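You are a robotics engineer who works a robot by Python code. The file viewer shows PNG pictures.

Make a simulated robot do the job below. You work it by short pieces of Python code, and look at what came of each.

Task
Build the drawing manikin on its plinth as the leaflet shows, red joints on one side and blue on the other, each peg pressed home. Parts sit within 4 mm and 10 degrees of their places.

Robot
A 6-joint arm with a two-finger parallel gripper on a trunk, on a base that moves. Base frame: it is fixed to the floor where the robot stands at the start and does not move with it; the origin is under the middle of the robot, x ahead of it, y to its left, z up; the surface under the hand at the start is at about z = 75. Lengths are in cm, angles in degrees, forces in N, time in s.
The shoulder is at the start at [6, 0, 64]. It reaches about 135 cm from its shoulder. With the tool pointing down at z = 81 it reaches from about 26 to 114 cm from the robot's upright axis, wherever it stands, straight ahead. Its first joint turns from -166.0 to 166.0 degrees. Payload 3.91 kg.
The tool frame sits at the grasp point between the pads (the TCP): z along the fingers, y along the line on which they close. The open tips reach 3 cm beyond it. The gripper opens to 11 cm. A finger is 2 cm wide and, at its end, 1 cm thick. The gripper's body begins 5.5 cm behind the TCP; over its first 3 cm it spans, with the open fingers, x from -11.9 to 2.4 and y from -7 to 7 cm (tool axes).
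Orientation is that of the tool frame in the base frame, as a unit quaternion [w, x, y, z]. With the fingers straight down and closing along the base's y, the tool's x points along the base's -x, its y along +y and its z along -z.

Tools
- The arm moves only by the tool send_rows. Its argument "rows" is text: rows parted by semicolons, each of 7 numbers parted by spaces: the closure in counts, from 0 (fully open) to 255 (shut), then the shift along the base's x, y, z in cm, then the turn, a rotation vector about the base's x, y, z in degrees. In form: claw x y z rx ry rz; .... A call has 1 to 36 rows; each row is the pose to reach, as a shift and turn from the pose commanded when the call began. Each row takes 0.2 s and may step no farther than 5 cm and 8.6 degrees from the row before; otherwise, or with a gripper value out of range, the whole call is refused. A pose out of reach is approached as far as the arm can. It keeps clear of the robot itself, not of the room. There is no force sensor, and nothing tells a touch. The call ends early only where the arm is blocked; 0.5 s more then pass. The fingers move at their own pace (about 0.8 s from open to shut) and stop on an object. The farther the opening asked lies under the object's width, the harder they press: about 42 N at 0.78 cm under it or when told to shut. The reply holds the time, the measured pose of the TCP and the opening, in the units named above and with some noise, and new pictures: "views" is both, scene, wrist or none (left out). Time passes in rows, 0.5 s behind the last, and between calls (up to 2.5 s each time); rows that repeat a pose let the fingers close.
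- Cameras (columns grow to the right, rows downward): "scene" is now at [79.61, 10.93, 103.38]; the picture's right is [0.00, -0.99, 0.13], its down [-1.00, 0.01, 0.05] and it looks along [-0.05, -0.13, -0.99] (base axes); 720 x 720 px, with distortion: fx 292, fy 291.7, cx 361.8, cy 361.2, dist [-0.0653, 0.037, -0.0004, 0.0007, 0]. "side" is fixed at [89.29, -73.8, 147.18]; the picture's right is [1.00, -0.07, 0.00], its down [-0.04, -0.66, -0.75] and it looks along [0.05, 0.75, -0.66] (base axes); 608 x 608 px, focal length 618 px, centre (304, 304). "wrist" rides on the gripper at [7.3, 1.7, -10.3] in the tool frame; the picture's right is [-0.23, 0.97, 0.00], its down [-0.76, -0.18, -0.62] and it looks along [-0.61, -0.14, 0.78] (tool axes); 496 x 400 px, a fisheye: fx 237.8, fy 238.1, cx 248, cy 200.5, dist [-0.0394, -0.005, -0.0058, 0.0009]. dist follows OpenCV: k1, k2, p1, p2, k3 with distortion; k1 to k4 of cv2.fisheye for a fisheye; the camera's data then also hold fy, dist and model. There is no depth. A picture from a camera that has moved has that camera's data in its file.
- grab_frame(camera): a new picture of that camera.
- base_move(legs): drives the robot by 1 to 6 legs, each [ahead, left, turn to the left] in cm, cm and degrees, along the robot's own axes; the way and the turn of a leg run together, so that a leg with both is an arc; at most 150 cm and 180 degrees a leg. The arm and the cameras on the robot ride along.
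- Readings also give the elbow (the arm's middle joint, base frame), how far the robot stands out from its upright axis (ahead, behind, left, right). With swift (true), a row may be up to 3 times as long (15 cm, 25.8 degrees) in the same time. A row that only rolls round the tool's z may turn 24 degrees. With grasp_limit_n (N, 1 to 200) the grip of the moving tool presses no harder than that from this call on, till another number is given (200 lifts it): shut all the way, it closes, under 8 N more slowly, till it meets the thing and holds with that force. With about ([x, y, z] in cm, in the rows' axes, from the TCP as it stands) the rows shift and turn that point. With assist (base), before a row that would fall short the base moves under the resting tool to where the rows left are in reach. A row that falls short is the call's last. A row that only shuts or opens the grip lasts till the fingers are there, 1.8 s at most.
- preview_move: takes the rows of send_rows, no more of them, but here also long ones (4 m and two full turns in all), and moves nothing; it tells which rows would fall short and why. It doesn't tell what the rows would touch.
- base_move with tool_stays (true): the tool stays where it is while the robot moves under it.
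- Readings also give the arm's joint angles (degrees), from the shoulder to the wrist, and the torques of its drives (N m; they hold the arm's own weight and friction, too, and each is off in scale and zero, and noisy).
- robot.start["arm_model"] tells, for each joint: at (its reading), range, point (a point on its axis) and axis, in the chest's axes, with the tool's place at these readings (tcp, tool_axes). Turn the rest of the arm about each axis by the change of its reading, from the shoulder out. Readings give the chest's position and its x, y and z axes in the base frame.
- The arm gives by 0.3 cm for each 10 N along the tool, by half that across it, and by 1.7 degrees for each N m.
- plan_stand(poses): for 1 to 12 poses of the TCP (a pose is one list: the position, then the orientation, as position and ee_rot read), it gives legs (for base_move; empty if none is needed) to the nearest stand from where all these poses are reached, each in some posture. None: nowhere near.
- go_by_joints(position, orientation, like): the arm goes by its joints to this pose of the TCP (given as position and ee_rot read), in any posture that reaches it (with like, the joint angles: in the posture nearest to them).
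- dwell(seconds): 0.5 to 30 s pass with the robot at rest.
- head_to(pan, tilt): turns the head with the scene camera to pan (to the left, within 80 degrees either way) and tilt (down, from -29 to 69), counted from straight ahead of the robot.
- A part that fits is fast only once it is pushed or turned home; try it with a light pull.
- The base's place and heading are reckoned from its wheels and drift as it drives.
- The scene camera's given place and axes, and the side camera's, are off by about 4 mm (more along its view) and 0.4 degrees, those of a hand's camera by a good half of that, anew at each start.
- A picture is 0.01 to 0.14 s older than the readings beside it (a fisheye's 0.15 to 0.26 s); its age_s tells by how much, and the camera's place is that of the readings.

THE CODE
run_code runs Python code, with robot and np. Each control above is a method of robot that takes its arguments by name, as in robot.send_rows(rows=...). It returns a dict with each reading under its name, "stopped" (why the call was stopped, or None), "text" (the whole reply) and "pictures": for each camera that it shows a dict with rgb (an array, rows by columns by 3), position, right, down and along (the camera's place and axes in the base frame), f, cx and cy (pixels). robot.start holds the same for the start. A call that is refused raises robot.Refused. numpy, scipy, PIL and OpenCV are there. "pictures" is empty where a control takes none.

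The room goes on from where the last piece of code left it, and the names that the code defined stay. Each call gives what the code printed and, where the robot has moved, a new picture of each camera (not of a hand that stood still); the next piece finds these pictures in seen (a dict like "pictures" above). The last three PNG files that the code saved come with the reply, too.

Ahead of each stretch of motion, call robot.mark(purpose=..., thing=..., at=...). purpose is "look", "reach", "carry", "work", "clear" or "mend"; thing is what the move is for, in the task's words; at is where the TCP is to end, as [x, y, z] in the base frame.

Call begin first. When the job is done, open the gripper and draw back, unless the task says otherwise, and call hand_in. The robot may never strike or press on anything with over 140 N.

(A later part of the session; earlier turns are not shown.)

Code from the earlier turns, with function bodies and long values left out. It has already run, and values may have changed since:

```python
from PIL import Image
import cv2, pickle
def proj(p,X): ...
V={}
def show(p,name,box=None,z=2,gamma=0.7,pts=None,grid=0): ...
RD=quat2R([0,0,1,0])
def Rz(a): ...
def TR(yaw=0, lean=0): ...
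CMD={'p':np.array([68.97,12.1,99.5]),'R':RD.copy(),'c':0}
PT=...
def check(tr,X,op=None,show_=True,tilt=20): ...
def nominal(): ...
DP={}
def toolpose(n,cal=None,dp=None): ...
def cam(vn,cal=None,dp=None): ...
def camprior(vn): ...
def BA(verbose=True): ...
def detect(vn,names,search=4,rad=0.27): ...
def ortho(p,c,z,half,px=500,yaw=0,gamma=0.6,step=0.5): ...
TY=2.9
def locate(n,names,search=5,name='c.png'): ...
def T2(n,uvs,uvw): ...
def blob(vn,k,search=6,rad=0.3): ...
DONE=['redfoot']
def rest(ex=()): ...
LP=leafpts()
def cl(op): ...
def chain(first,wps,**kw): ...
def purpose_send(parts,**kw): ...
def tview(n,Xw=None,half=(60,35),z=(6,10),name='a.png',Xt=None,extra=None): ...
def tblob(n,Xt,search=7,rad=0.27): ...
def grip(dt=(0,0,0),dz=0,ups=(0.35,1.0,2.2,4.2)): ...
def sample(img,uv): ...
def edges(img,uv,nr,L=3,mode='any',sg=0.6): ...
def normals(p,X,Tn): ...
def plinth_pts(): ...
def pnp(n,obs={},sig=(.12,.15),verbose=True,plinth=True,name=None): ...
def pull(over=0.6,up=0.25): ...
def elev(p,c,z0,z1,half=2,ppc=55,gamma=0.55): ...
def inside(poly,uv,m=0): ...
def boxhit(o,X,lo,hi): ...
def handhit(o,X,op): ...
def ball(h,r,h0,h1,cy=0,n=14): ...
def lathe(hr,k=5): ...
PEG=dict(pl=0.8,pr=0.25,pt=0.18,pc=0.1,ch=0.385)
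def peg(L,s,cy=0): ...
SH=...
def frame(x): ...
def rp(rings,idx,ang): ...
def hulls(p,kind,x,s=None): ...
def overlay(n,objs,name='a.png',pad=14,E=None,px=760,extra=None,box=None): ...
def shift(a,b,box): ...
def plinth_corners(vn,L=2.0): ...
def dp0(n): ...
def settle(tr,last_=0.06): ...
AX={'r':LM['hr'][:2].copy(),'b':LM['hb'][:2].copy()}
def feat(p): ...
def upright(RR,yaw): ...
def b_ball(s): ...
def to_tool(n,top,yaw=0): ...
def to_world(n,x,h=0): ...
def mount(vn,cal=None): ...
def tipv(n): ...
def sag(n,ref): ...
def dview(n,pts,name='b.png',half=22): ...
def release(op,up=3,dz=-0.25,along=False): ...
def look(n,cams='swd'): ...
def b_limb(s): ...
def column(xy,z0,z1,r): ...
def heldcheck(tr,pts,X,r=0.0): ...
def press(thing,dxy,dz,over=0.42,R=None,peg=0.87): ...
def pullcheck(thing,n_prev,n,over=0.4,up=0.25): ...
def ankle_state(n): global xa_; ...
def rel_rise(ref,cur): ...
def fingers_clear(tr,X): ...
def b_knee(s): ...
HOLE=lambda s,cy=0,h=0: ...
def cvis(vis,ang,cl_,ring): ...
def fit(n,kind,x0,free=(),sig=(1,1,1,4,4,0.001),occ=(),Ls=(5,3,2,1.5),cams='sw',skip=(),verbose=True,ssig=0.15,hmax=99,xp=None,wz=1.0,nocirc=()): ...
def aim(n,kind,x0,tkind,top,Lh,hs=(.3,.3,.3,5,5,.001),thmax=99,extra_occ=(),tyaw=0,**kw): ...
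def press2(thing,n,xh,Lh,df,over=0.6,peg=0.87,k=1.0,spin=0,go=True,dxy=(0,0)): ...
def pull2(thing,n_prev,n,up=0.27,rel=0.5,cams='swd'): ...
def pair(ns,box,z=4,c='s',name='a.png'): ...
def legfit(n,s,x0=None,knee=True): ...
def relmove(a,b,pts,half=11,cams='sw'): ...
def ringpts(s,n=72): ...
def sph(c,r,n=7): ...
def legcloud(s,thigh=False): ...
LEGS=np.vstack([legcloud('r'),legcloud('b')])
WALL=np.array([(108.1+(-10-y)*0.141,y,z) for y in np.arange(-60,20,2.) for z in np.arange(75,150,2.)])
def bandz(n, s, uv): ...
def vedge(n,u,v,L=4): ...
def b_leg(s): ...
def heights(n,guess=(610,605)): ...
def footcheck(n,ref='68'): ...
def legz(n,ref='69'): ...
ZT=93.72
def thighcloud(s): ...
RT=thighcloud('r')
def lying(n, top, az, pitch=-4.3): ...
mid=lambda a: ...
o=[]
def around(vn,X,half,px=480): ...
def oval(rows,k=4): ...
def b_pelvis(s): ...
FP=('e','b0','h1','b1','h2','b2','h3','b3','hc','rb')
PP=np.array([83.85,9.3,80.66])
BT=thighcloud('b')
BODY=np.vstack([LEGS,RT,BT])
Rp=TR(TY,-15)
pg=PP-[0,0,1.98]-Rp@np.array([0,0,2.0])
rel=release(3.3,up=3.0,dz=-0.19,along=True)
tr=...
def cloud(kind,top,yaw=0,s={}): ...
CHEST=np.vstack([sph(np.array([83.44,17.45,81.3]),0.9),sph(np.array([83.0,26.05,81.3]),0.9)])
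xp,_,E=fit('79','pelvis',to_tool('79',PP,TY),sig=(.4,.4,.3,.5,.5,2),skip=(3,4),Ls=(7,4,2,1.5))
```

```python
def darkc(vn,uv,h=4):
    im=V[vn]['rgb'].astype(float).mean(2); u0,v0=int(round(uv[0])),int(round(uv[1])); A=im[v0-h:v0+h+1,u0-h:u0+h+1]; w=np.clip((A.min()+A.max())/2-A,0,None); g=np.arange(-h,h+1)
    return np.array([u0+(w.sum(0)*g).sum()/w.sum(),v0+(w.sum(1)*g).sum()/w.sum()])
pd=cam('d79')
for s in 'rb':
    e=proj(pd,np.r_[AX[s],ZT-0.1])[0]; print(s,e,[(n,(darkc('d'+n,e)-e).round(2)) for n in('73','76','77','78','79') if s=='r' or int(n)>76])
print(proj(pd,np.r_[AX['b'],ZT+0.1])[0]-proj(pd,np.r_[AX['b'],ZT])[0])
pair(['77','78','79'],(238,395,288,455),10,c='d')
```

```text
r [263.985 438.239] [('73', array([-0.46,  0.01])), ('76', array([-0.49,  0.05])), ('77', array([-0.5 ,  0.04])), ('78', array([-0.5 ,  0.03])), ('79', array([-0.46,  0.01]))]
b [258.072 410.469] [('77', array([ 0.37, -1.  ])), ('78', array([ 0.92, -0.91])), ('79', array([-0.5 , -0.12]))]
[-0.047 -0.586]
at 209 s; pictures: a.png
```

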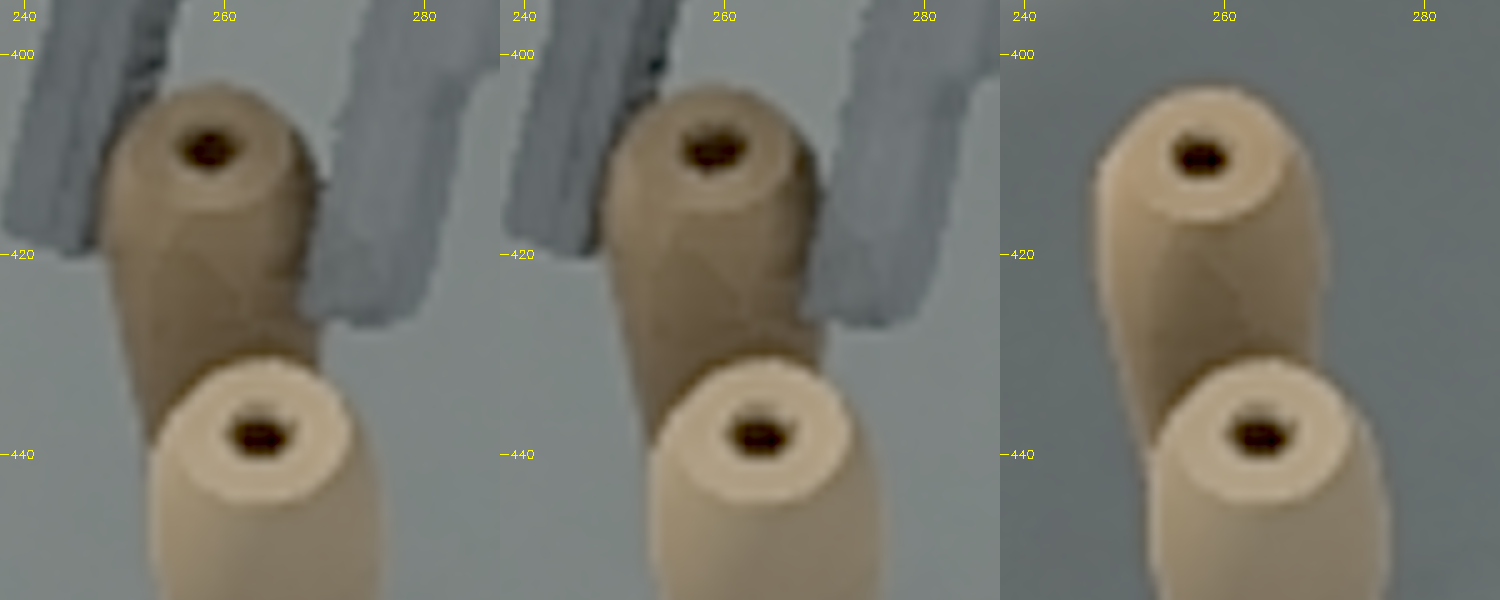

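```python
MID=(AX['r']+AX['b'])/2; LPV=4.17+0.87
g,up=grip(dt=(-0.05,0.085,0.1),dz=0.0,ups=(0.4,1.1,2.6))
t_,R_=frame(xp); t_=t_-[-0.05,0.085,0.1]; tipl=t_+R_[:,2]*LPV; Re=TR(8.6,-15); tgt=np.r_[MID+[-0.06,0.02],ZT+0.9]-Re@tipl
tr=settle(chain(g+up,[(up[-1][0]+[0.2,-2.0,5.5],Rp,255),((86.3,-12,100),TR(6.5,-15),255),(tgt+[-0.3,4,1.6],Re,255,3),(tgt+[0,0.2,0.5],Re,255,2),(tgt,Re,255,1.2)]))
for X in(BODY,WALL,LP,np.vstack([rest(['pelvis']),CHEST])): check(tr,X,op=5.9)
print(heldcheck(tr[8:],np.array([tipl+[0,1.9,0],tipl-[0,1.9,0]]),BODY,0.27),tgt)
r=purpose_send([(('reach','pelvis'),tr[:5])],grasp_limit_n=28)
if 5.5<r['opening']<6.1: r=purpose_send([(('carry','pelvis'),tr[5:])])
look('80'); pnp('80',{})
x0=np.r_[t_,xp[3:]]; xh,P_,E=fit('80','pelvis',x0,free=('L','hc','h3','b3'),sig=(.3,.3,.3,3,3,3),Ls=(6,4,2,1.5),ssig=0.1); SH['pelvis'][1].update(P_); LPV=P_['L']+0.87
xs={}
for s in 'rb': xs[s],_,E=fit('80','thigh',to_tool('80',np.r_[AX[s],ZT]),sig=(.4,.4,.3,.3,.3,.001),occ=[('pelvis',xh)],skip=(1,),Ls=(6,4,2,1.5))
tip,Rw=to_world('80',xh,LPV); print('axis',Rw[:,2],'yaw',np.degrees(np.arctan2(-Rw[0,1],Rw[1,1])))
for s,y in(('r',-1.895),('b',1.895)): print(s,'tip',tip+Rw[:,1]*y,'hole',to_world('80',xs[s])[0],'diff',tip+Rw[:,1]*y-to_world('80',xs[s])[0])
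overlay('80',[('pelvis',xh),('thigh',xs['r']),('thigh',xs['b'])],box=[xh[:3]+[0,3,0],xh[:3]-[0,3,0],xs['r'][:3]+[0,0,2.5],xs['b'][:3]+[0,0,2.5]])
```

```text
rows 25 {'fore': 22.5, 'wrist': 21.9, 'body': 11.1, 'neck': 14.2, 'wcam': 15.8, 'scam': 10.6, 'brk': 16.6, 'fing': 2.8} q end [  3.   8.   0.  89.  -3.  97. -11.] j6 max 99.0 j7 -11.0 25.0
rows 25 {'fore': 16.5, 'wrist': 10.4, 'body': 15.0, 'neck': 11.9, 'wcam': 18.8, 'scam': 5.5, 'brk': 7.4, 'fing': 18.0} q end [  3.   8.   0.  89.  -3.  97. -11.] j6 max 99.0 j7 -11.0 25.0
rows 25 {'fore': 8.6, 'wrist': 23.2, 'body': 21.4, 'neck': 22.4, 'wcam': 16.0, 'scam': 28.0, 'brk': 25.6, 'fing': 18.7} q end [  3.   8.   0.  89.  -3.  97. -11.] j6 max 99.0 j7 -11.0 25.0
rows 25 {'fore': 17.8, 'wrist': 15.0, 'body': 3.6, 'neck': 8.9, 'wcam': 8.8, 'scam': 7.6, 'brk': 10.9, 'fing': 2.8} q end [  3.   8.   0.  89.  -3.  97. -11.] j6 max 99.0 j7 -11.0 25.0
1.0 [ 87.523 -31.434  99.665]
t 210.5 pos [84.37, 9.34, 80.56] err [-0.015 -0.072  0.058] rot err [0.187 0.179 0.311] open 5.78 tq [-1.11, -39.94, -0.03, -19.58, 0.03, 0.29, 0.39] stopped None
t 214.7 pos [87.57, -31.57, 99.69] err [ 0.047 -0.136  0.025] rot err [0.461 0.14  0.25 ] open 5.78 tq [-0.27, -31.12, -0.05, -20.56, -0.14, 0.24, 0.3] stopped None
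pnp 80 vis-cmd [ 0.084 -0.054  0.03 ] [0.371 0.047 0.197] res [] edges {'s': 60, 'w': 56} 0.25
pelvis 80 [  0.538  -0.006   0.114  -0.167 -15.174  -0.058] sd [0.   0.   0.   0.05 0.05] {'L': 4.366, 'hc': 3.398, 'h3': 2.864, 'b3': 2.793} sp0:146/0.16 sp1:33/0.14 sp2:32/0.16 sp3:38/0.43 sp4:30/0.35 sc0:36/0.13 sc1:14/0.11 wp0:73/0.48
thigh 80 [ -0.971  -1.937   6.012   0.121 -15.424   8.847] sd [0.01 0.01 0.02 0.1  0.14] {} sp0:99/0.13 sc0:34/0.09 sc1:13/0.03 sc2:11/0.08 wp0:19/0.25
thigh 80 [ -1.01    1.88    6.02    0.409 -15.418   8.847] sd [0.02 0.01 0.03 0.11 0.17] {} sp0:103/0.23 sc0:31/0.10 sc1:14/0.12 sc2:14/0.21 wp0:40/0.82
axis [ 0.002  0.01  -1.   ] yaw 8.834468761482542
r tip [ 87.364 -33.399  94.47 ] hole [ 87.287 -33.457  93.624] diff [0.078 0.058 0.847]
b tip [ 86.782 -29.654  94.506] hole [ 86.738 -29.68   93.631] diff [0.044 0.026 0.874]
at 215 s; pictures: scene, wrist, side, a.png
```

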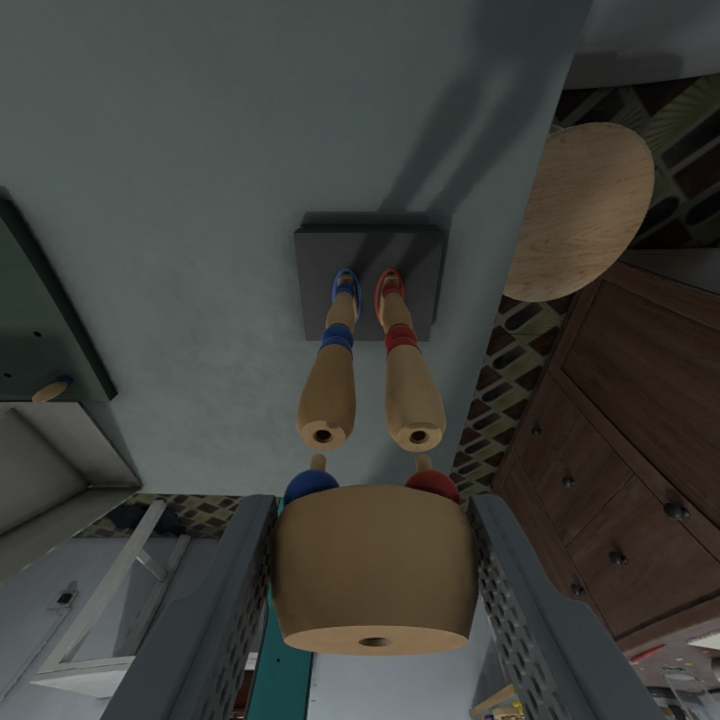

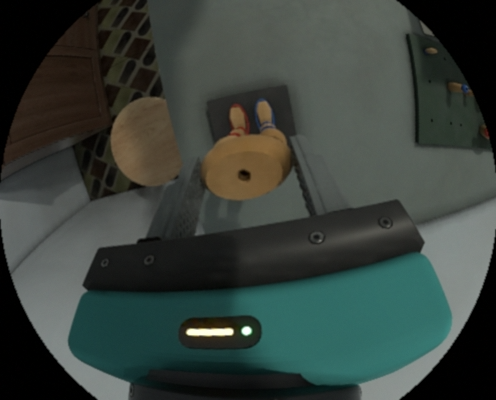

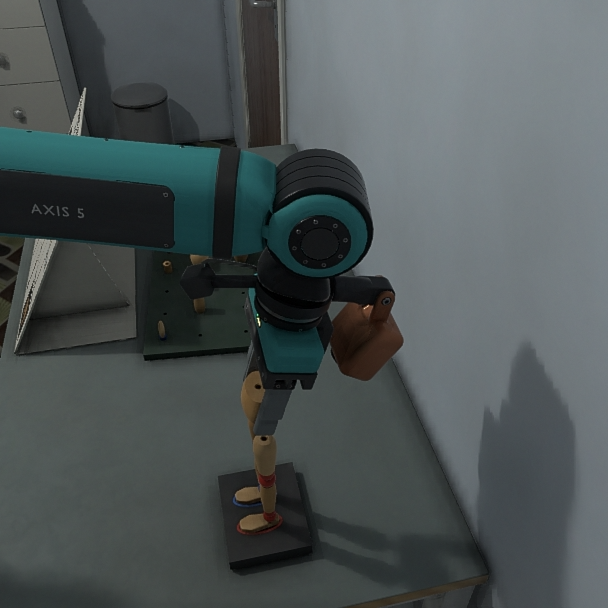

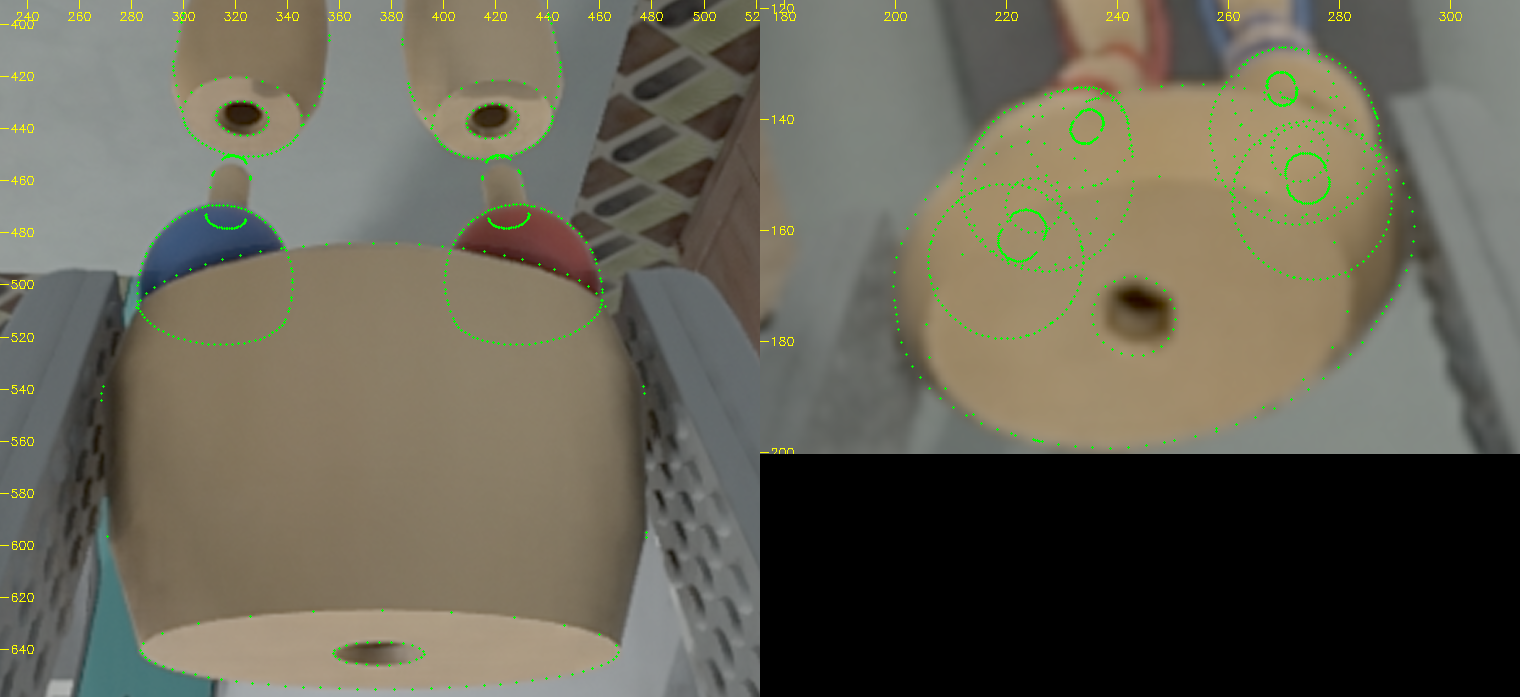

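```python
SH['pelvis'][1]['L']=4.17; LPV=5.04; DONE.append('pelvis')
r=press2('pelvis','80',xh,LPV,np.array([0.055,0.04,1.05]),over=0.92,k=0.8,spin=-0.35); look('81'); pnp('81',{})
x81,_,E=fit('81','pelvis',xh,sig=(.3,.3,.3,3,3,3),skip=(3,4),Ls=(4,2,1.5)); print(to_world('81',x81)[0],to_world('81',x81,4.17)[0],to_world('81',x81)[1][:,2]); legz('81','80')
pair(['80','81'],(270,400,480,540),3.6)
```

```text
t 216.6 pos [87.53, -31.44, 97.67] err [ 0.055 -0.002  0.821] rot err [ 0.39  -0.109  0.086] open 5.79 tq [-0.49, -17.49, 0.0, -9.89, -0.05, -1.19, 0.4] stopped None
pnp 81 vis-cmd [0.009 0.083 0.168] [ 0.367 -0.128  0.123] res [] edges {'s': 52, 'w': 55} 0.14
pelvis 81 [  0.458   0.036   0.084   0.21  -11.641  -1.514] sd [0.01 0.01 0.   0.21 0.18] {} sp0:35/0.46 sp1:24/0.76 sp2:34/0.18 sc0:16/0.23 wp0:75/0.29
[ 87.02  -31.388  97.054] [ 86.784 -31.444  92.891] [-0.057 -0.014 -0.998]
side shifts vs 80 ('btoe', array([ 0.01, -0.02], dtype=float32)) ('rtoe', array([-0.01,  0.04], dtype=float32))
at 217 s; pictures: scene, wrist, side, a.png
```

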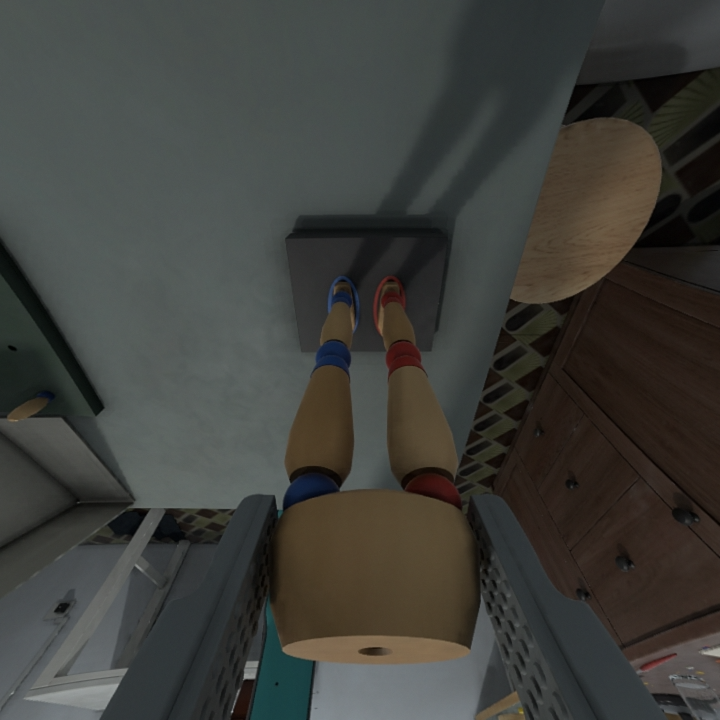

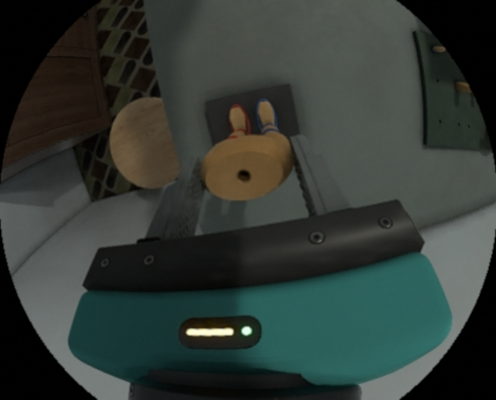

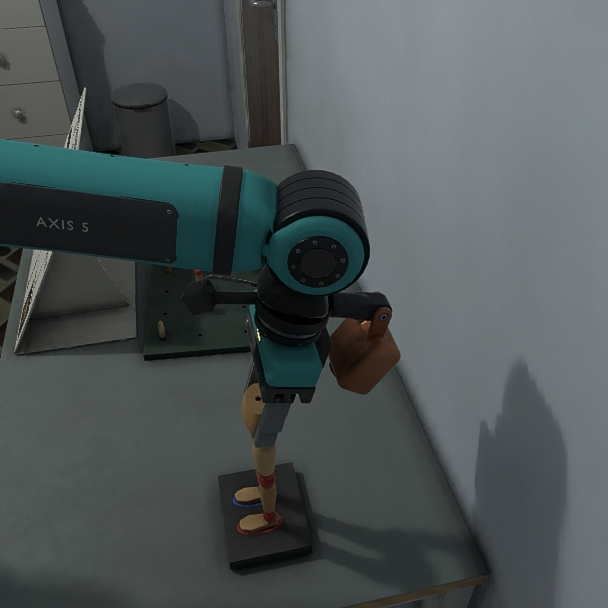

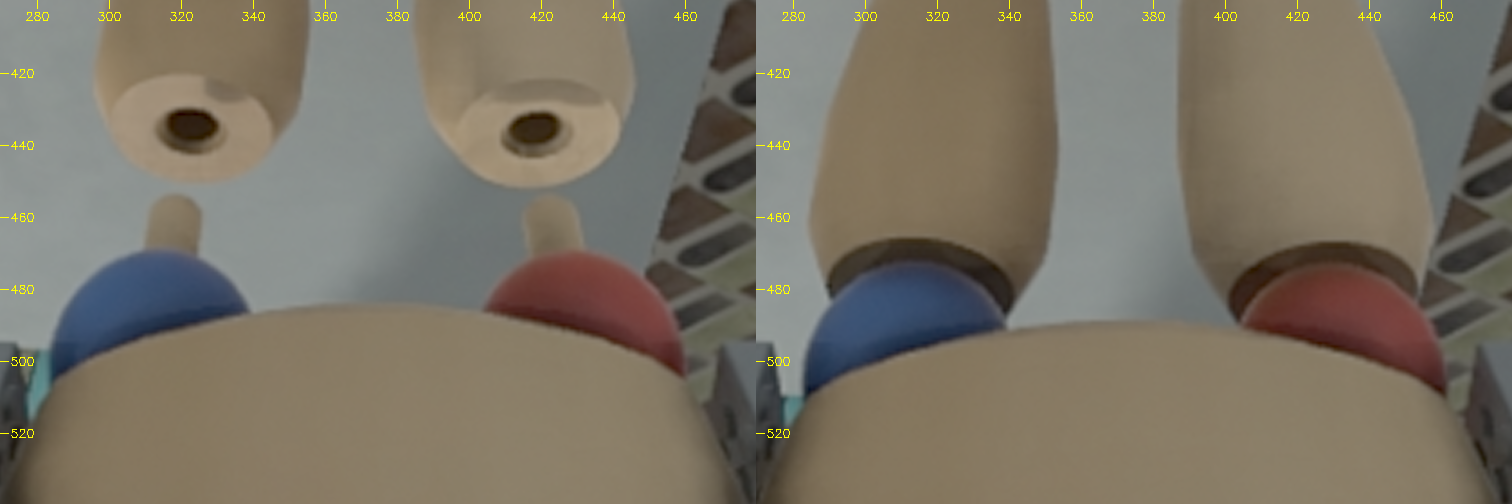

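```python
r=pull2('pelvis','81','82',up=0.19); print([shift(V['s81'],V['s82'],b)[0] for b in[(282,455,350,485),(395,455,462,485),(280,630,470,665)]]); legz('82','81')
for n in('81','82'):
    DP[n]=dp0(n); x0=xh.copy(); x0[:3]+=[0.04,0,-0.17]
    x81,_,E=fit(n,'pelvis',x0,sig=(.3,.3,.3,3,3,3),skip=(3,4),Ls=(8,5,3,2,1.5)); print(to_world(n,x81)[0],to_world(n,x81,4.17)[0],to_world(n,x81)[1][:,2])
    for s in 'rb':
        x,_,E=fit(n,'thigh',to_tool(n,np.r_[AX[s],ZT]),sig=(.4,.4,.3,.3,.3,.001),occ=[('pelvis',x81)],skip=(1,),Ls=(6,4,2,1.5),verbose=False); print(s,to_world(n,x)[0])
```

```text
t 217.9 pos [87.53, -31.5, 97.76] err [ 0.027 -0.061 -0.1  ] rot err [ 0.42  -0.106  0.312] open 5.78 tq [-0.24, -34.76, 0.13, -22.99, -0.28, 0.71, 0.37] stopped None
rise by readings 0.09 by cameras 0.68 torque change [  0.2 -17.3   0.1 -13.1  -0.2   1.9  -0. ]
[array([-0.66,  0.04], dtype=float32), array([0.23, 0.41], dtype=float32), array([0.12, 1.12], dtype=float32)]
side shifts vs 81 ('btoe', array([-0.  ,  0.03], dtype=float32)) ('rtoe', array([ 0.01, -0.02], dtype=float32))
pelvis 81 [  0.58    0.005  -0.03    0.091 -15.177  -0.237] sd [0.01 0.   0.   0.07 0.12] {} sp0:150/0.19 sp1:35/0.28 sp2:35/0.44 wp0:75/0.72
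[ 86.943 -31.532  97.899] [ 86.958 -31.546  93.73 ] [ 0.004 -0.004 -1.   ]
r [ 87.181 -33.452  93.69 ]
b [ 86.7   -29.664  93.712]
pelvis 82 [  0.578   0.004  -0.05    0.033 -15.162  -0.13 ] sd [0.   0.   0.   0.07 0.1 ] {} sp0:154/0.17 sp1:36/0.38 sp2:36/0.38 wp0:76/0.44
[ 86.958 -31.633  97.889] [ 86.976 -31.629  93.719] [ 0.004  0.001 -1.   ]
r [ 87.184 -33.535  93.66 ]
b [ 86.656 -29.72   93.654]
at 218 s; pictures: scene, wrist, side
```

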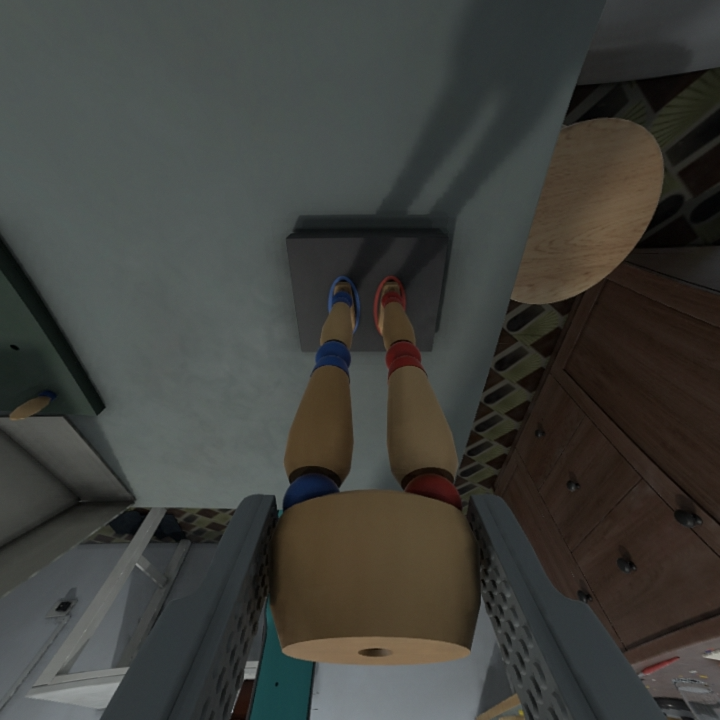

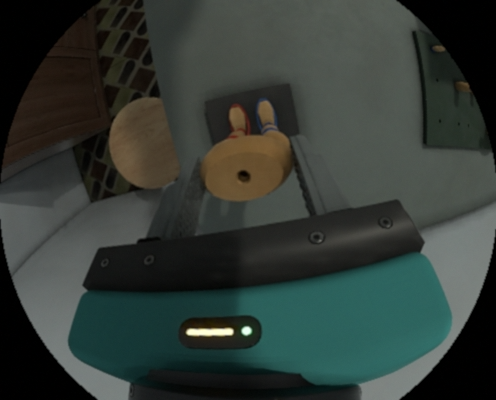

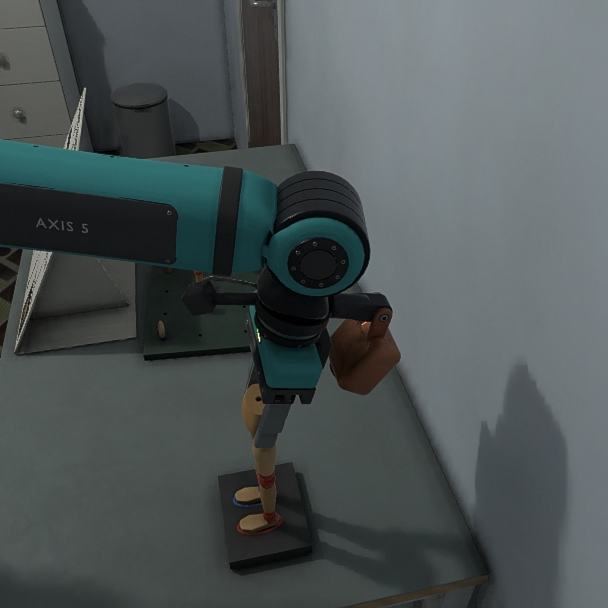

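```python
WP=np.array(PT['waist'][:3],float)
def b_barrel(s): return [lathe([(0,s['r0']),(s['L']*.15,s['ra']),(s['L']*.33,s['r1']),(s['L']*.5,s['rm']),(s['L']*.67,s['rc']),(s['L']*.85,s['rd']),(s['L'],s['r2'])],3),peg(s['L'],s)],[((0,0,0,s['ch'],s['ch']),'all','s'),((0,0,0,s['r0'],s['r0']),'near','s')]
SH['waist']=(b_barrel,dict(r0=1.05,ra=1.28,r1=1.45,rm=1.5,rc=1.45,rd=1.28,r2=1.05,L=2.1,pl=0.87))
xw,W_,E=fit('73','waist',to_tool('73',WP),free=('r0','ra','r1','rm','rc','rd','r2'),sig=(.4,.4,.2,.3,.3,.001),skip=(1,),Ls=(7,4,2,1.5),ssig=0.1); print(to_world('73',xw)[0]); overlay('73',[('waist',xw,W_)])
CP=np.array(PT['chest'][:3],float); o=[]
for vn in V:
    if vn[0] in'sw' and vn[1:].isdigit():
        p=cam(vn); d=np.linalg.norm(p['position']-CP); uv=proj(p,CP-[0,0,2])[0]; H,Wd=p['rgb'].shape[:2]
        if d<26 and 30<uv[0]<Wd-30 and 30<uv[1]<H-30 and (CP-p['position'])@p['along']>3: o.append((vn,round(d,1),uv.round(0)))
print(o); Image.fromarray(np.hstack([around(v,CP-[0,0,2.5],5.5) for v in('w79','d79','s74')])).save('b.png')
```

```text
waist 73 [ -0.44   -9.468   4.412  -0.081 -11.76  -47.787] sd [0.01 0.01 0.01 0.19 0.18] {'r0': 1.051, 'ra': 1.304, 'r1': 1.447, 'rm': 1.485, 'rc': 1.442, 'rd': 1.287, 'r2': 1.086} sp0:103/0.14 sc0:36/0.12 sc1:13/0.07 wp0:83/0.49
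[75.37  30.911 78.525]
[('s0', np.float64(23.8), array([193., 291.])), ('w3', np.float64(25.5), array([356., 237.])), ('w4', np.float64(21.6), array([372., 297.])), ('w5', np.float64(21.6), array([370., 299.])), ('w6', np.float64(25.2), array([352., 249.])), ('w12', np.float64(24.2), array([182., 314.])), ('w26', np.float64(12.3), array([126.,  67.])), ('w27', np.float64(12.2), array([126.,  63.])), ('s28', np.float64(17.6), array([479., 649.])), ('w28', np.float64(13.8), array([139.,  59.])), ('w69', np.float64(21.7), array([461.,  66.])), ('w73', np.float64(23.5), array([177., 298.])), ('w79', np.float64(15.3), array([433., 145.]))]
at 218 s; pictures: a.png, b.png
```

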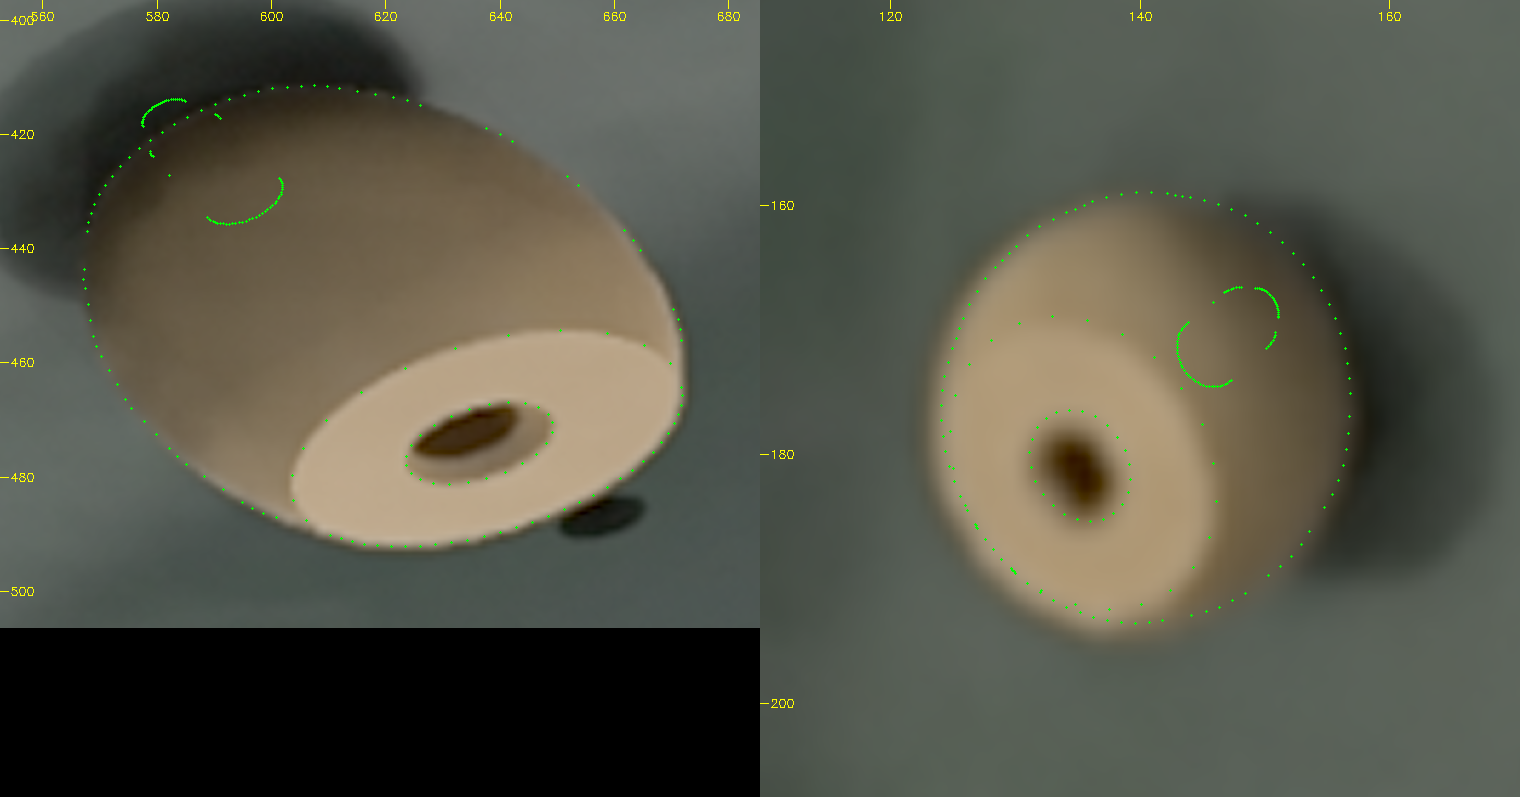

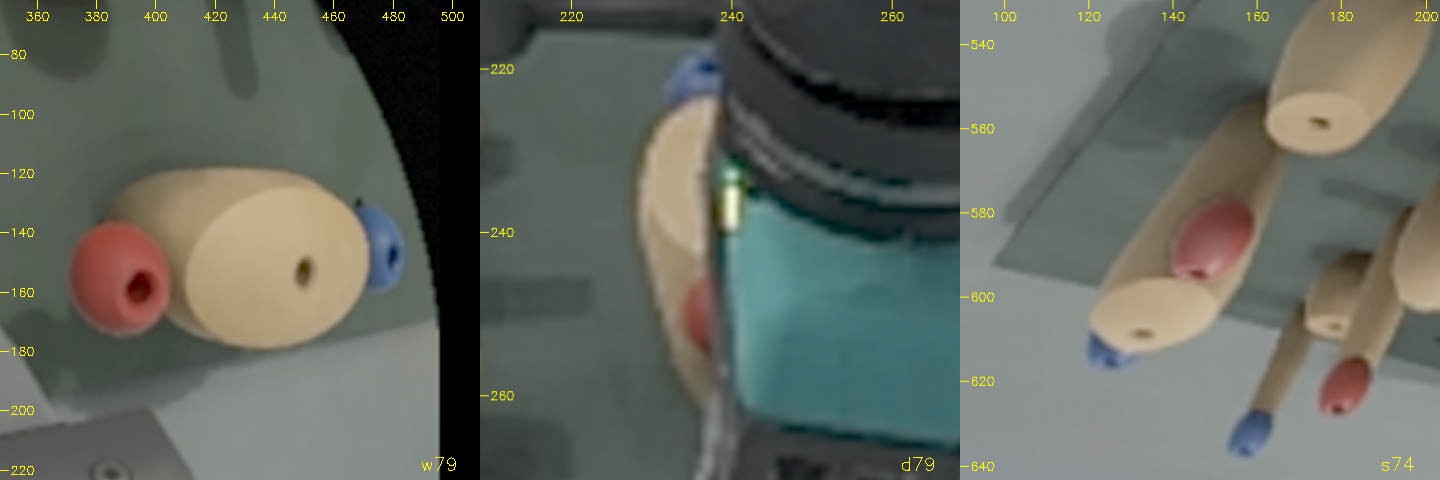

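```python
SH['waist'][1].update(W_); WP=np.array([75.28,30.9,78.52]); ZP=97.88
PELV=cloud('pelvis',np.r_[MID,ZP],8.6); BODY=np.vstack([LEGS,RT,BT,PELV])
CHEST=np.vstack([sph(np.array([83.44,17.45,81.2]),1.05),sph(np.array([83.0,26.05,81.2]),1.05)]+[np.array([CP+Rz(TY)@[2.0*np.cos(a),3.3*np.sin(a),-h] for a in np.arange(24)*np.pi/12 for h in(0,1,2,3)])])
def REST(ex=()): return np.vstack([rest(ex)]+([CHEST] if 'chest' not in DONE and 'chest' not in ex else []))
Rw_=TR(10,-10); pg=WP-[0,0,1.05]-Rw_@np.array([0,0,2.3]); hov=pg+[0,0,0.25]
rel=release(6.9,up=3.6,dz=-0.1)
tr=settle(chain(rel,[(rel[-1][0]+[-0.5,4,0.8],TR(9,-14),cl(6.5),3.5),((81.5,5,96),TR(10,-12),cl(5)),(hov+[0.8,-3.5,9],Rw_,cl(4.2),4),(hov+[0,0,4.5],Rw_,cl(4.2),2.5),(hov,Rw_,cl(4.2),1.8)]))
for X in(BODY,WALL,LP,REST(['waist'])): check(tr,X)
print(fingers_clear(tr,BODY)[:7]); print(fingers_clear(tr,REST(['waist']))[-9:])
```

```text
rows 27 {'fore': 16.6, 'wrist': 15.9, 'body': 5.1, 'neck': 8.1, 'wcam': 9.7, 'scam': 6.3, 'brk': 10.6, 'fing': 0.5} q end [-47.  23.   0.  89.   6.  76.  35.] j6 max 99.0 j7 -11.0 36.0
rows 27 {'fore': 19.8, 'wrist': 13.3, 'body': 18.2, 'neck': 14.4, 'wcam': 21.7, 'scam': 8.3, 'brk': 10.0, 'fing': 21.0} q end [-47.  23.   0.  89.   6.  76.  35.] j6 max 99.0 j7 -11.0 36.0
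rows 27 {'fore': 4.8, 'wrist': 15.4, 'body': 15.2, 'neck': 16.4, 'wcam': 10.0, 'scam': 22.4, 'brk': 19.8, 'fing': 13.4} q end [-47.  23.   0.  89.   6.  76.  35.] j6 max 99.0 j7 -11.0 36.0
rows 27 {'fore': 16.2, 'wrist': 13.5, 'body': 2.9, 'neck': 7.6, 'wcam': 9.1, 'scam': 1.9, 'brk': 8.3, 'fing': 1.4} q end [-47.  23.   0.  89.   6.  76.  35.] j6 max 99.0 j7 -11.0 36.0
[0.49 0.49 0.5  1.39 0.83 1.11 2.71]
[5.8  4.48 2.92 1.54 1.78 1.23 1.23 1.23 1.23]
at 218 s; pictures: none, as the robot has not moved
```

```python
r=purpose_send([(('clear','pelvis'),tr[:4]),(('reach','waist'),tr[4:])]); look('83'); legz('83','79')
xw,W_,E=fit('83','waist',to_tool('83',WP),free=('r0','ra','r1','rm','rc','rd'),sig=(.4,.4,.2,.3,.3,.001),skip=(1,),Ls=(7,4,2,1.5),ssig=0.03); print(to_world('83',xw)[0],frame(xw)[0]+1.05*frame(xw)[1][:,2]); overlay('83',[('waist',xw,W_)])
pd=cam('d83'); e=proj(pd,np.r_[MID,ZP-0.1])[0]; print(darkc('d83',e)-e); show(V['d83'],'b.png',(215,365,315,570),5.5,0.6,grid=20)
```

```text
t 219.1 pos [87.51, -31.44, 101.61] err [ 0.007 -0.001  0.25 ] rot err [ 0.059 -0.246  0.132] open 6.87 tq [-0.39, -30.95, -0.14, -20.94, -0.15, 0.25, 0.31] stopped None
t 224.6 pos [75.52, 30.82, 80.14] err [-0.153 -0.149  0.155] rot err [ 0.448 -0.051  0.33 ] open 4.27 tq [-0.79, -45.66, -0.29, -19.94, 0.07, 0.02, 0.3] stopped None
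side shifts vs 79 ('btoe', array([ 0.  , -0.02], dtype=float32)) ('rtoe', array([-0.02,  0.01], dtype=float32))
waist 83 [ 0.042  0.045  1.63   0.3   -9.934 10.415] sd [0.01 0.   0.01 0.14 0.16] {'r0': 1.048, 'ra': 1.299, 'r1': 1.438, 'rm': 1.483, 'rc': 1.441, 'rd': 1.31} sp0:106/0.13 sc0:36/0.10 sc1:14/0.06 wp0:71/1.00
[75.283 30.871 78.509] [-0.14   0.039  2.664]
[-0.471 -0.612]
at 225 s; pictures: scene, wrist, side, a.png, b.png
```

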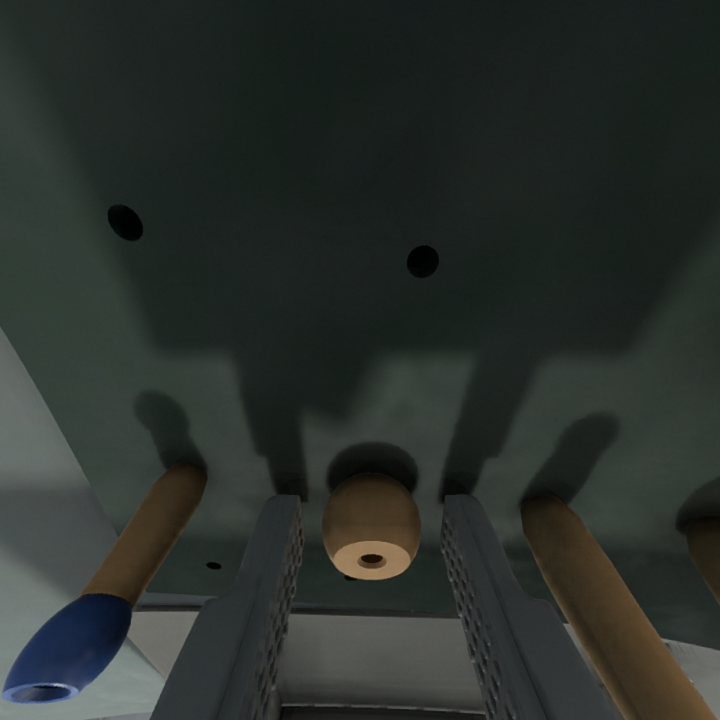

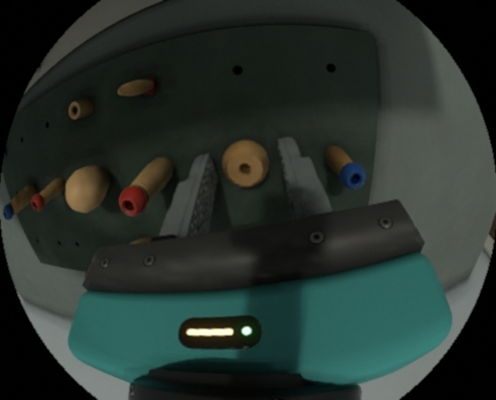

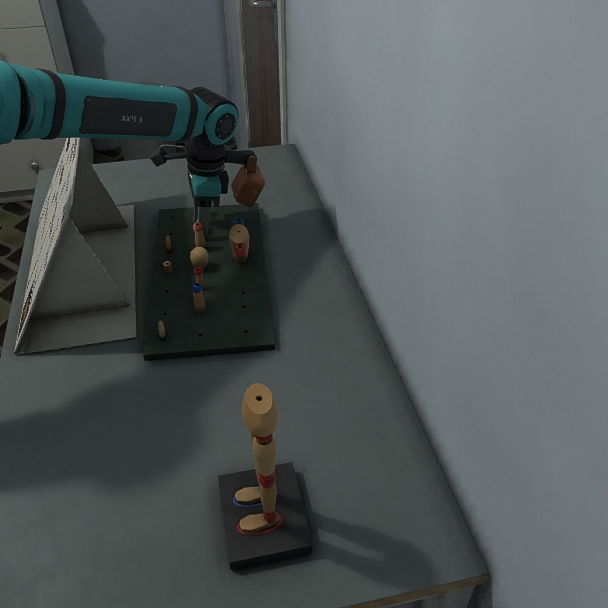

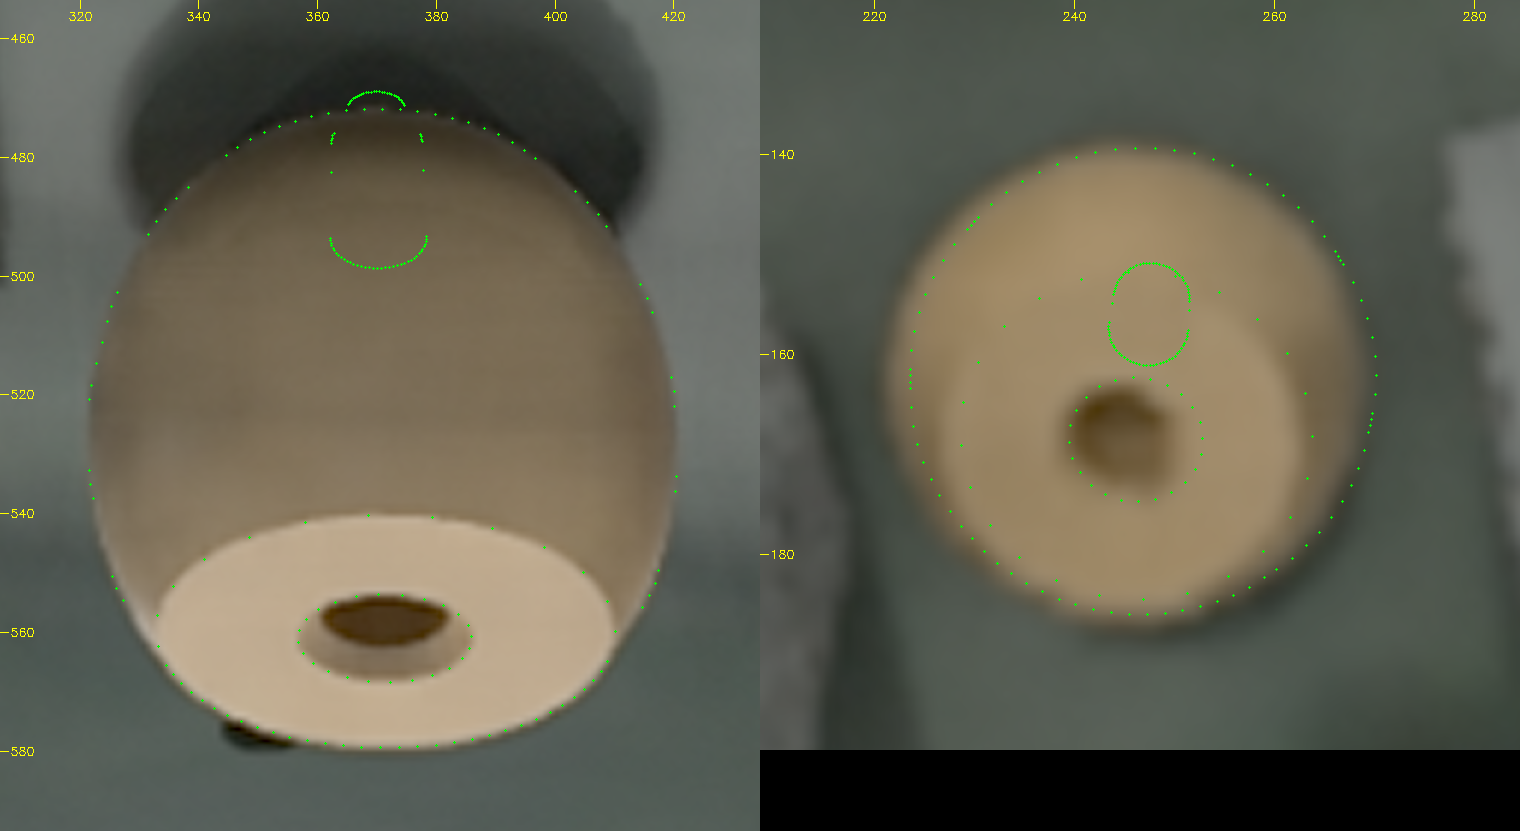

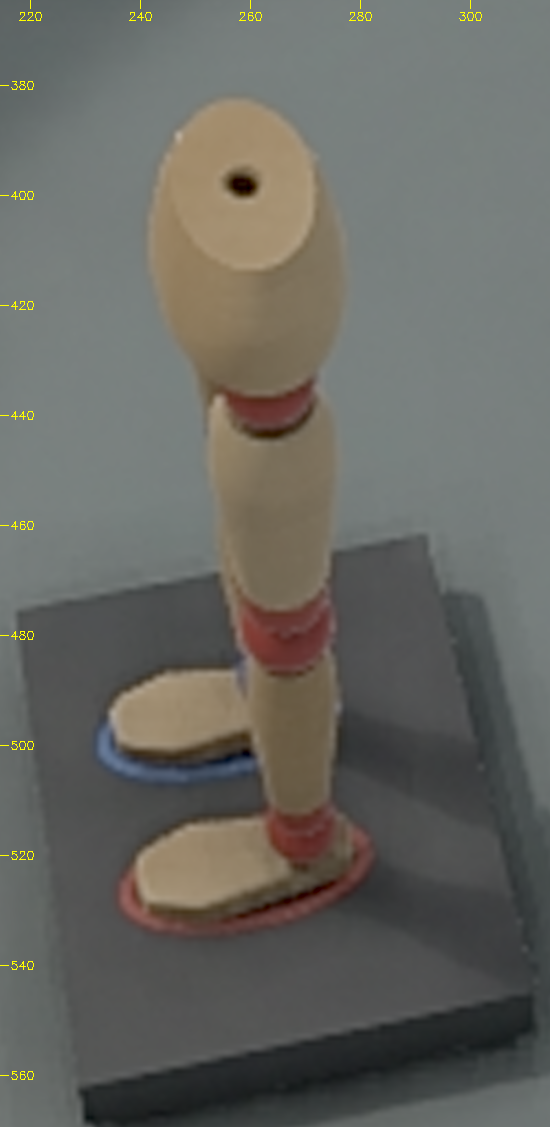

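```python
def carry(name,thing,dt,dz,via,Re,tipl,target,opr,force,body,approach=(-0.3,4,1.6),go=True,ups=(0.4,1.1,2.6)):
    g,up=grip(dt=dt,dz=dz,ups=ups); tgt=np.array(target)-Re@tipl; R0=CMD['R']
    tr=settle(chain(g+up,[(up[-1][0]+via[0][0],via[0][1] if via[0][1] is not None else R0,255)]+[(v[0],v[1] if v[1] is not None else Re,255) for v in via[1:]]+[(tgt+approach,Re,255,3),(tgt+np.array(approach)*[0.05,0.05,0.3],Re,255,2),(tgt,Re,255,1.2)]))
    ws=[check(tr,X,op=np.mean(opr)) for X in(body,WALL,LP)]; rs=REST([name])
    if len(rs): ws.append(check(tr,rs,op=np.mean(opr)))
    hc=[heldcheck(tr[8:],np.array([tipl]),X,0.27) for X in([body,rs] if len(rs) else [body])]; print('held',hc,'target',tgt)
    if not go or min(min(w.values()) for w in ws)<0.5 or min(hc)<0.3: print('not sent'); return tr
    r=purpose_send([(('reach',thing),tr[:5])],grasp_limit_n=force)
    if opr[0]<r['opening']<opr[1]:
        rows=tr[5:]
        for i in range(0,len(rows),36): r=purpose_send([(('carry',thing),rows[i:i+36])])
    return tr
LW=2.1+0.87; t_,R_=frame(xw); dt=np.array([-0.08,0.04,0.33]); t_=t_-dt; tipl=t_+R_[:,2]*LW
tr=carry('waist','waist',dt,0,[([0.6,-1,5.5],None),((81,8,98),None)],Rw_,tipl,np.r_[MID+[-0.08,0.02],ZP+1.0],(2.7,3.1),20,BODY)
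look('84'); pnp('84',{})
def aim2(n,kind,x0,tkind,top,Lh,tyaw=0,tskip=(1,),hs=(.3,.3,.3,3,3,.001),ts=(.4,.4,.3,.3,.3,.001),off=0,**kw):
    xh,sh,E=fit(n,kind,x0,sig=hs,**kw)
    xa,_,E=fit(n,tkind,to_tool(n,top,tyaw),sig=ts,occ=[(kind,xh)],Ls=(7,4,2,1.5),skip=tskip)
    tipw,Rw=to_world(n,xh,Lh); hw,Rh=to_world(n,xa); hw=hw+Rh@(np.zeros(3)+off); print('tip',tipw,'hole',hw,'diff',tipw-hw,'axis',Rw[:,2],'yaw',np.degrees(np.arctan2(-Rw[0,1],Rw[1,1])).round(1),np.degrees(np.arctan2(-Rh[0,1],Rh[1,1])).round(1))
    t,R=toolpose(n); c=(hw-t)@R; overlay(n,[(kind,xh,sh),(tkind,xa)],pad=12,box=[c+[0,0,2.2],c+[0,2.2,0],c-[0,2.2,0],xh[:3]-[0,0,0.6]])
    return xh,xa,tipw-hw
xh,xa,df=aim2('84','waist',np.r_[t_,xw[3:]],'pelvis',np.r_[MID,ZP],LW,tyaw=8.6,tskip=(3,4),ts=(.4,.4,.3,.3,.3,1))
for s in 'rb':
    x,_,E=fit('84','thigh',to_tool('84',np.r_[AX[s],ZT]),sig=(.4,.4,.3,.3,.3,.001),occ=[('pelvis',xa)],skip=(1,),Ls=(6,4,2,1.5),verbose=False); print(s,to_world('84',x)[0])
```

```text
rows 33 {'fore': 21.8, 'wrist': 21.2, 'body': 10.5, 'neck': 13.5, 'wcam': 15.0, 'scam': 10.0, 'brk': 16.0, 'fing': 2.1} q end [  3.   6.   0.  88.  -2.  96. -13.] j6 max 97.0 j7 -13.0 36.0
rows 33 {'fore': 21.5, 'wrist': 15.1, 'body': 18.6, 'neck': 16.0, 'wcam': 22.7, 'scam': 8.7, 'brk': 10.8, 'fing': 21.1} q end [  3.   6.   0.  88.  -2.  96. -13.] j6 max 97.0 j7 -13.0 36.0
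rows 33 {'fore': 4.6, 'wrist': 15.4, 'body': 15.1, 'neck': 16.7, 'wcam': 10.3, 'scam': 22.3, 'brk': 20.2, 'fing': 13.5} q end [  3.   6.   0.  88.  -2.  96. -13.] j6 max 97.0 j7 -13.0 36.0
rows 33 {'fore': 15.9, 'wrist': 13.2, 'body': 2.6, 'neck': 7.4, 'wcam': 8.8, 'scam': 1.9, 'brk': 8.0, 'fing': 2.0} q end [  3.   6.   0.  88.  -2.  96. -13.] j6 max 97.0 j7 -13.0 36.0
held [np.float64(1.3), np.float64(3.8)] target [ 87.355 -31.433 103.109]
t 226.5 pos [75.68, 31.06, 79.55] err [-0.008  0.048 -0.096] rot err [ 0.231 -0.07   0.464] open 2.86 tq [-0.56, -46.11, 0.14, -20.75, -0.05, -0.32, 0.33] stopped None
t 233.1 pos [87.29, -31.48, 103.21] err [-0.065 -0.047  0.101] rot err [ 0.355 -0.174  0.455] open 2.86 tq [-1.26, -29.91, -0.03, -20.59, -0.05, 0.04, 0.39] stopped None
pnp 84 vis-cmd [-0.014  0.095 -1.098] [ 0.371 -0.23   0.433] res [] edges {'s': 47, 'w': 79} 0.21
waist 84 [  0.132  -0.      1.193   0.186 -10.179  10.415] sd [0.01 0.   0.   0.17 0.13] {} sp0:98/0.21 sp1:22/1.34 sc0:36/0.14 sc1:13/0.16 wp0:63/0.65
pelvis 84 [ -0.453  -0.593   4.444  -7.417 -12.836   6.794] sd [0.02 0.02 0.03 0.53 0.34] {} sp0:20/0.39 sp1:13/0.72 sp2:17/0.23 sc0:12/0.74 sc1:4/0.27 wp0:7/0.97 wp2:1/1.21
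tip [ 87.036 -31.38   97.887] hole [ 87.146 -31.951  97.551] diff [-0.11   0.571  0.336] axis [ 0.008  0.004 -1.   ] yaw 0.0 3.2
r [ 87.339 -33.208  93.089]
b [ 86.687 -29.568  92.838]
at 233 s; pictures: scene, wrist, side, a.png
```

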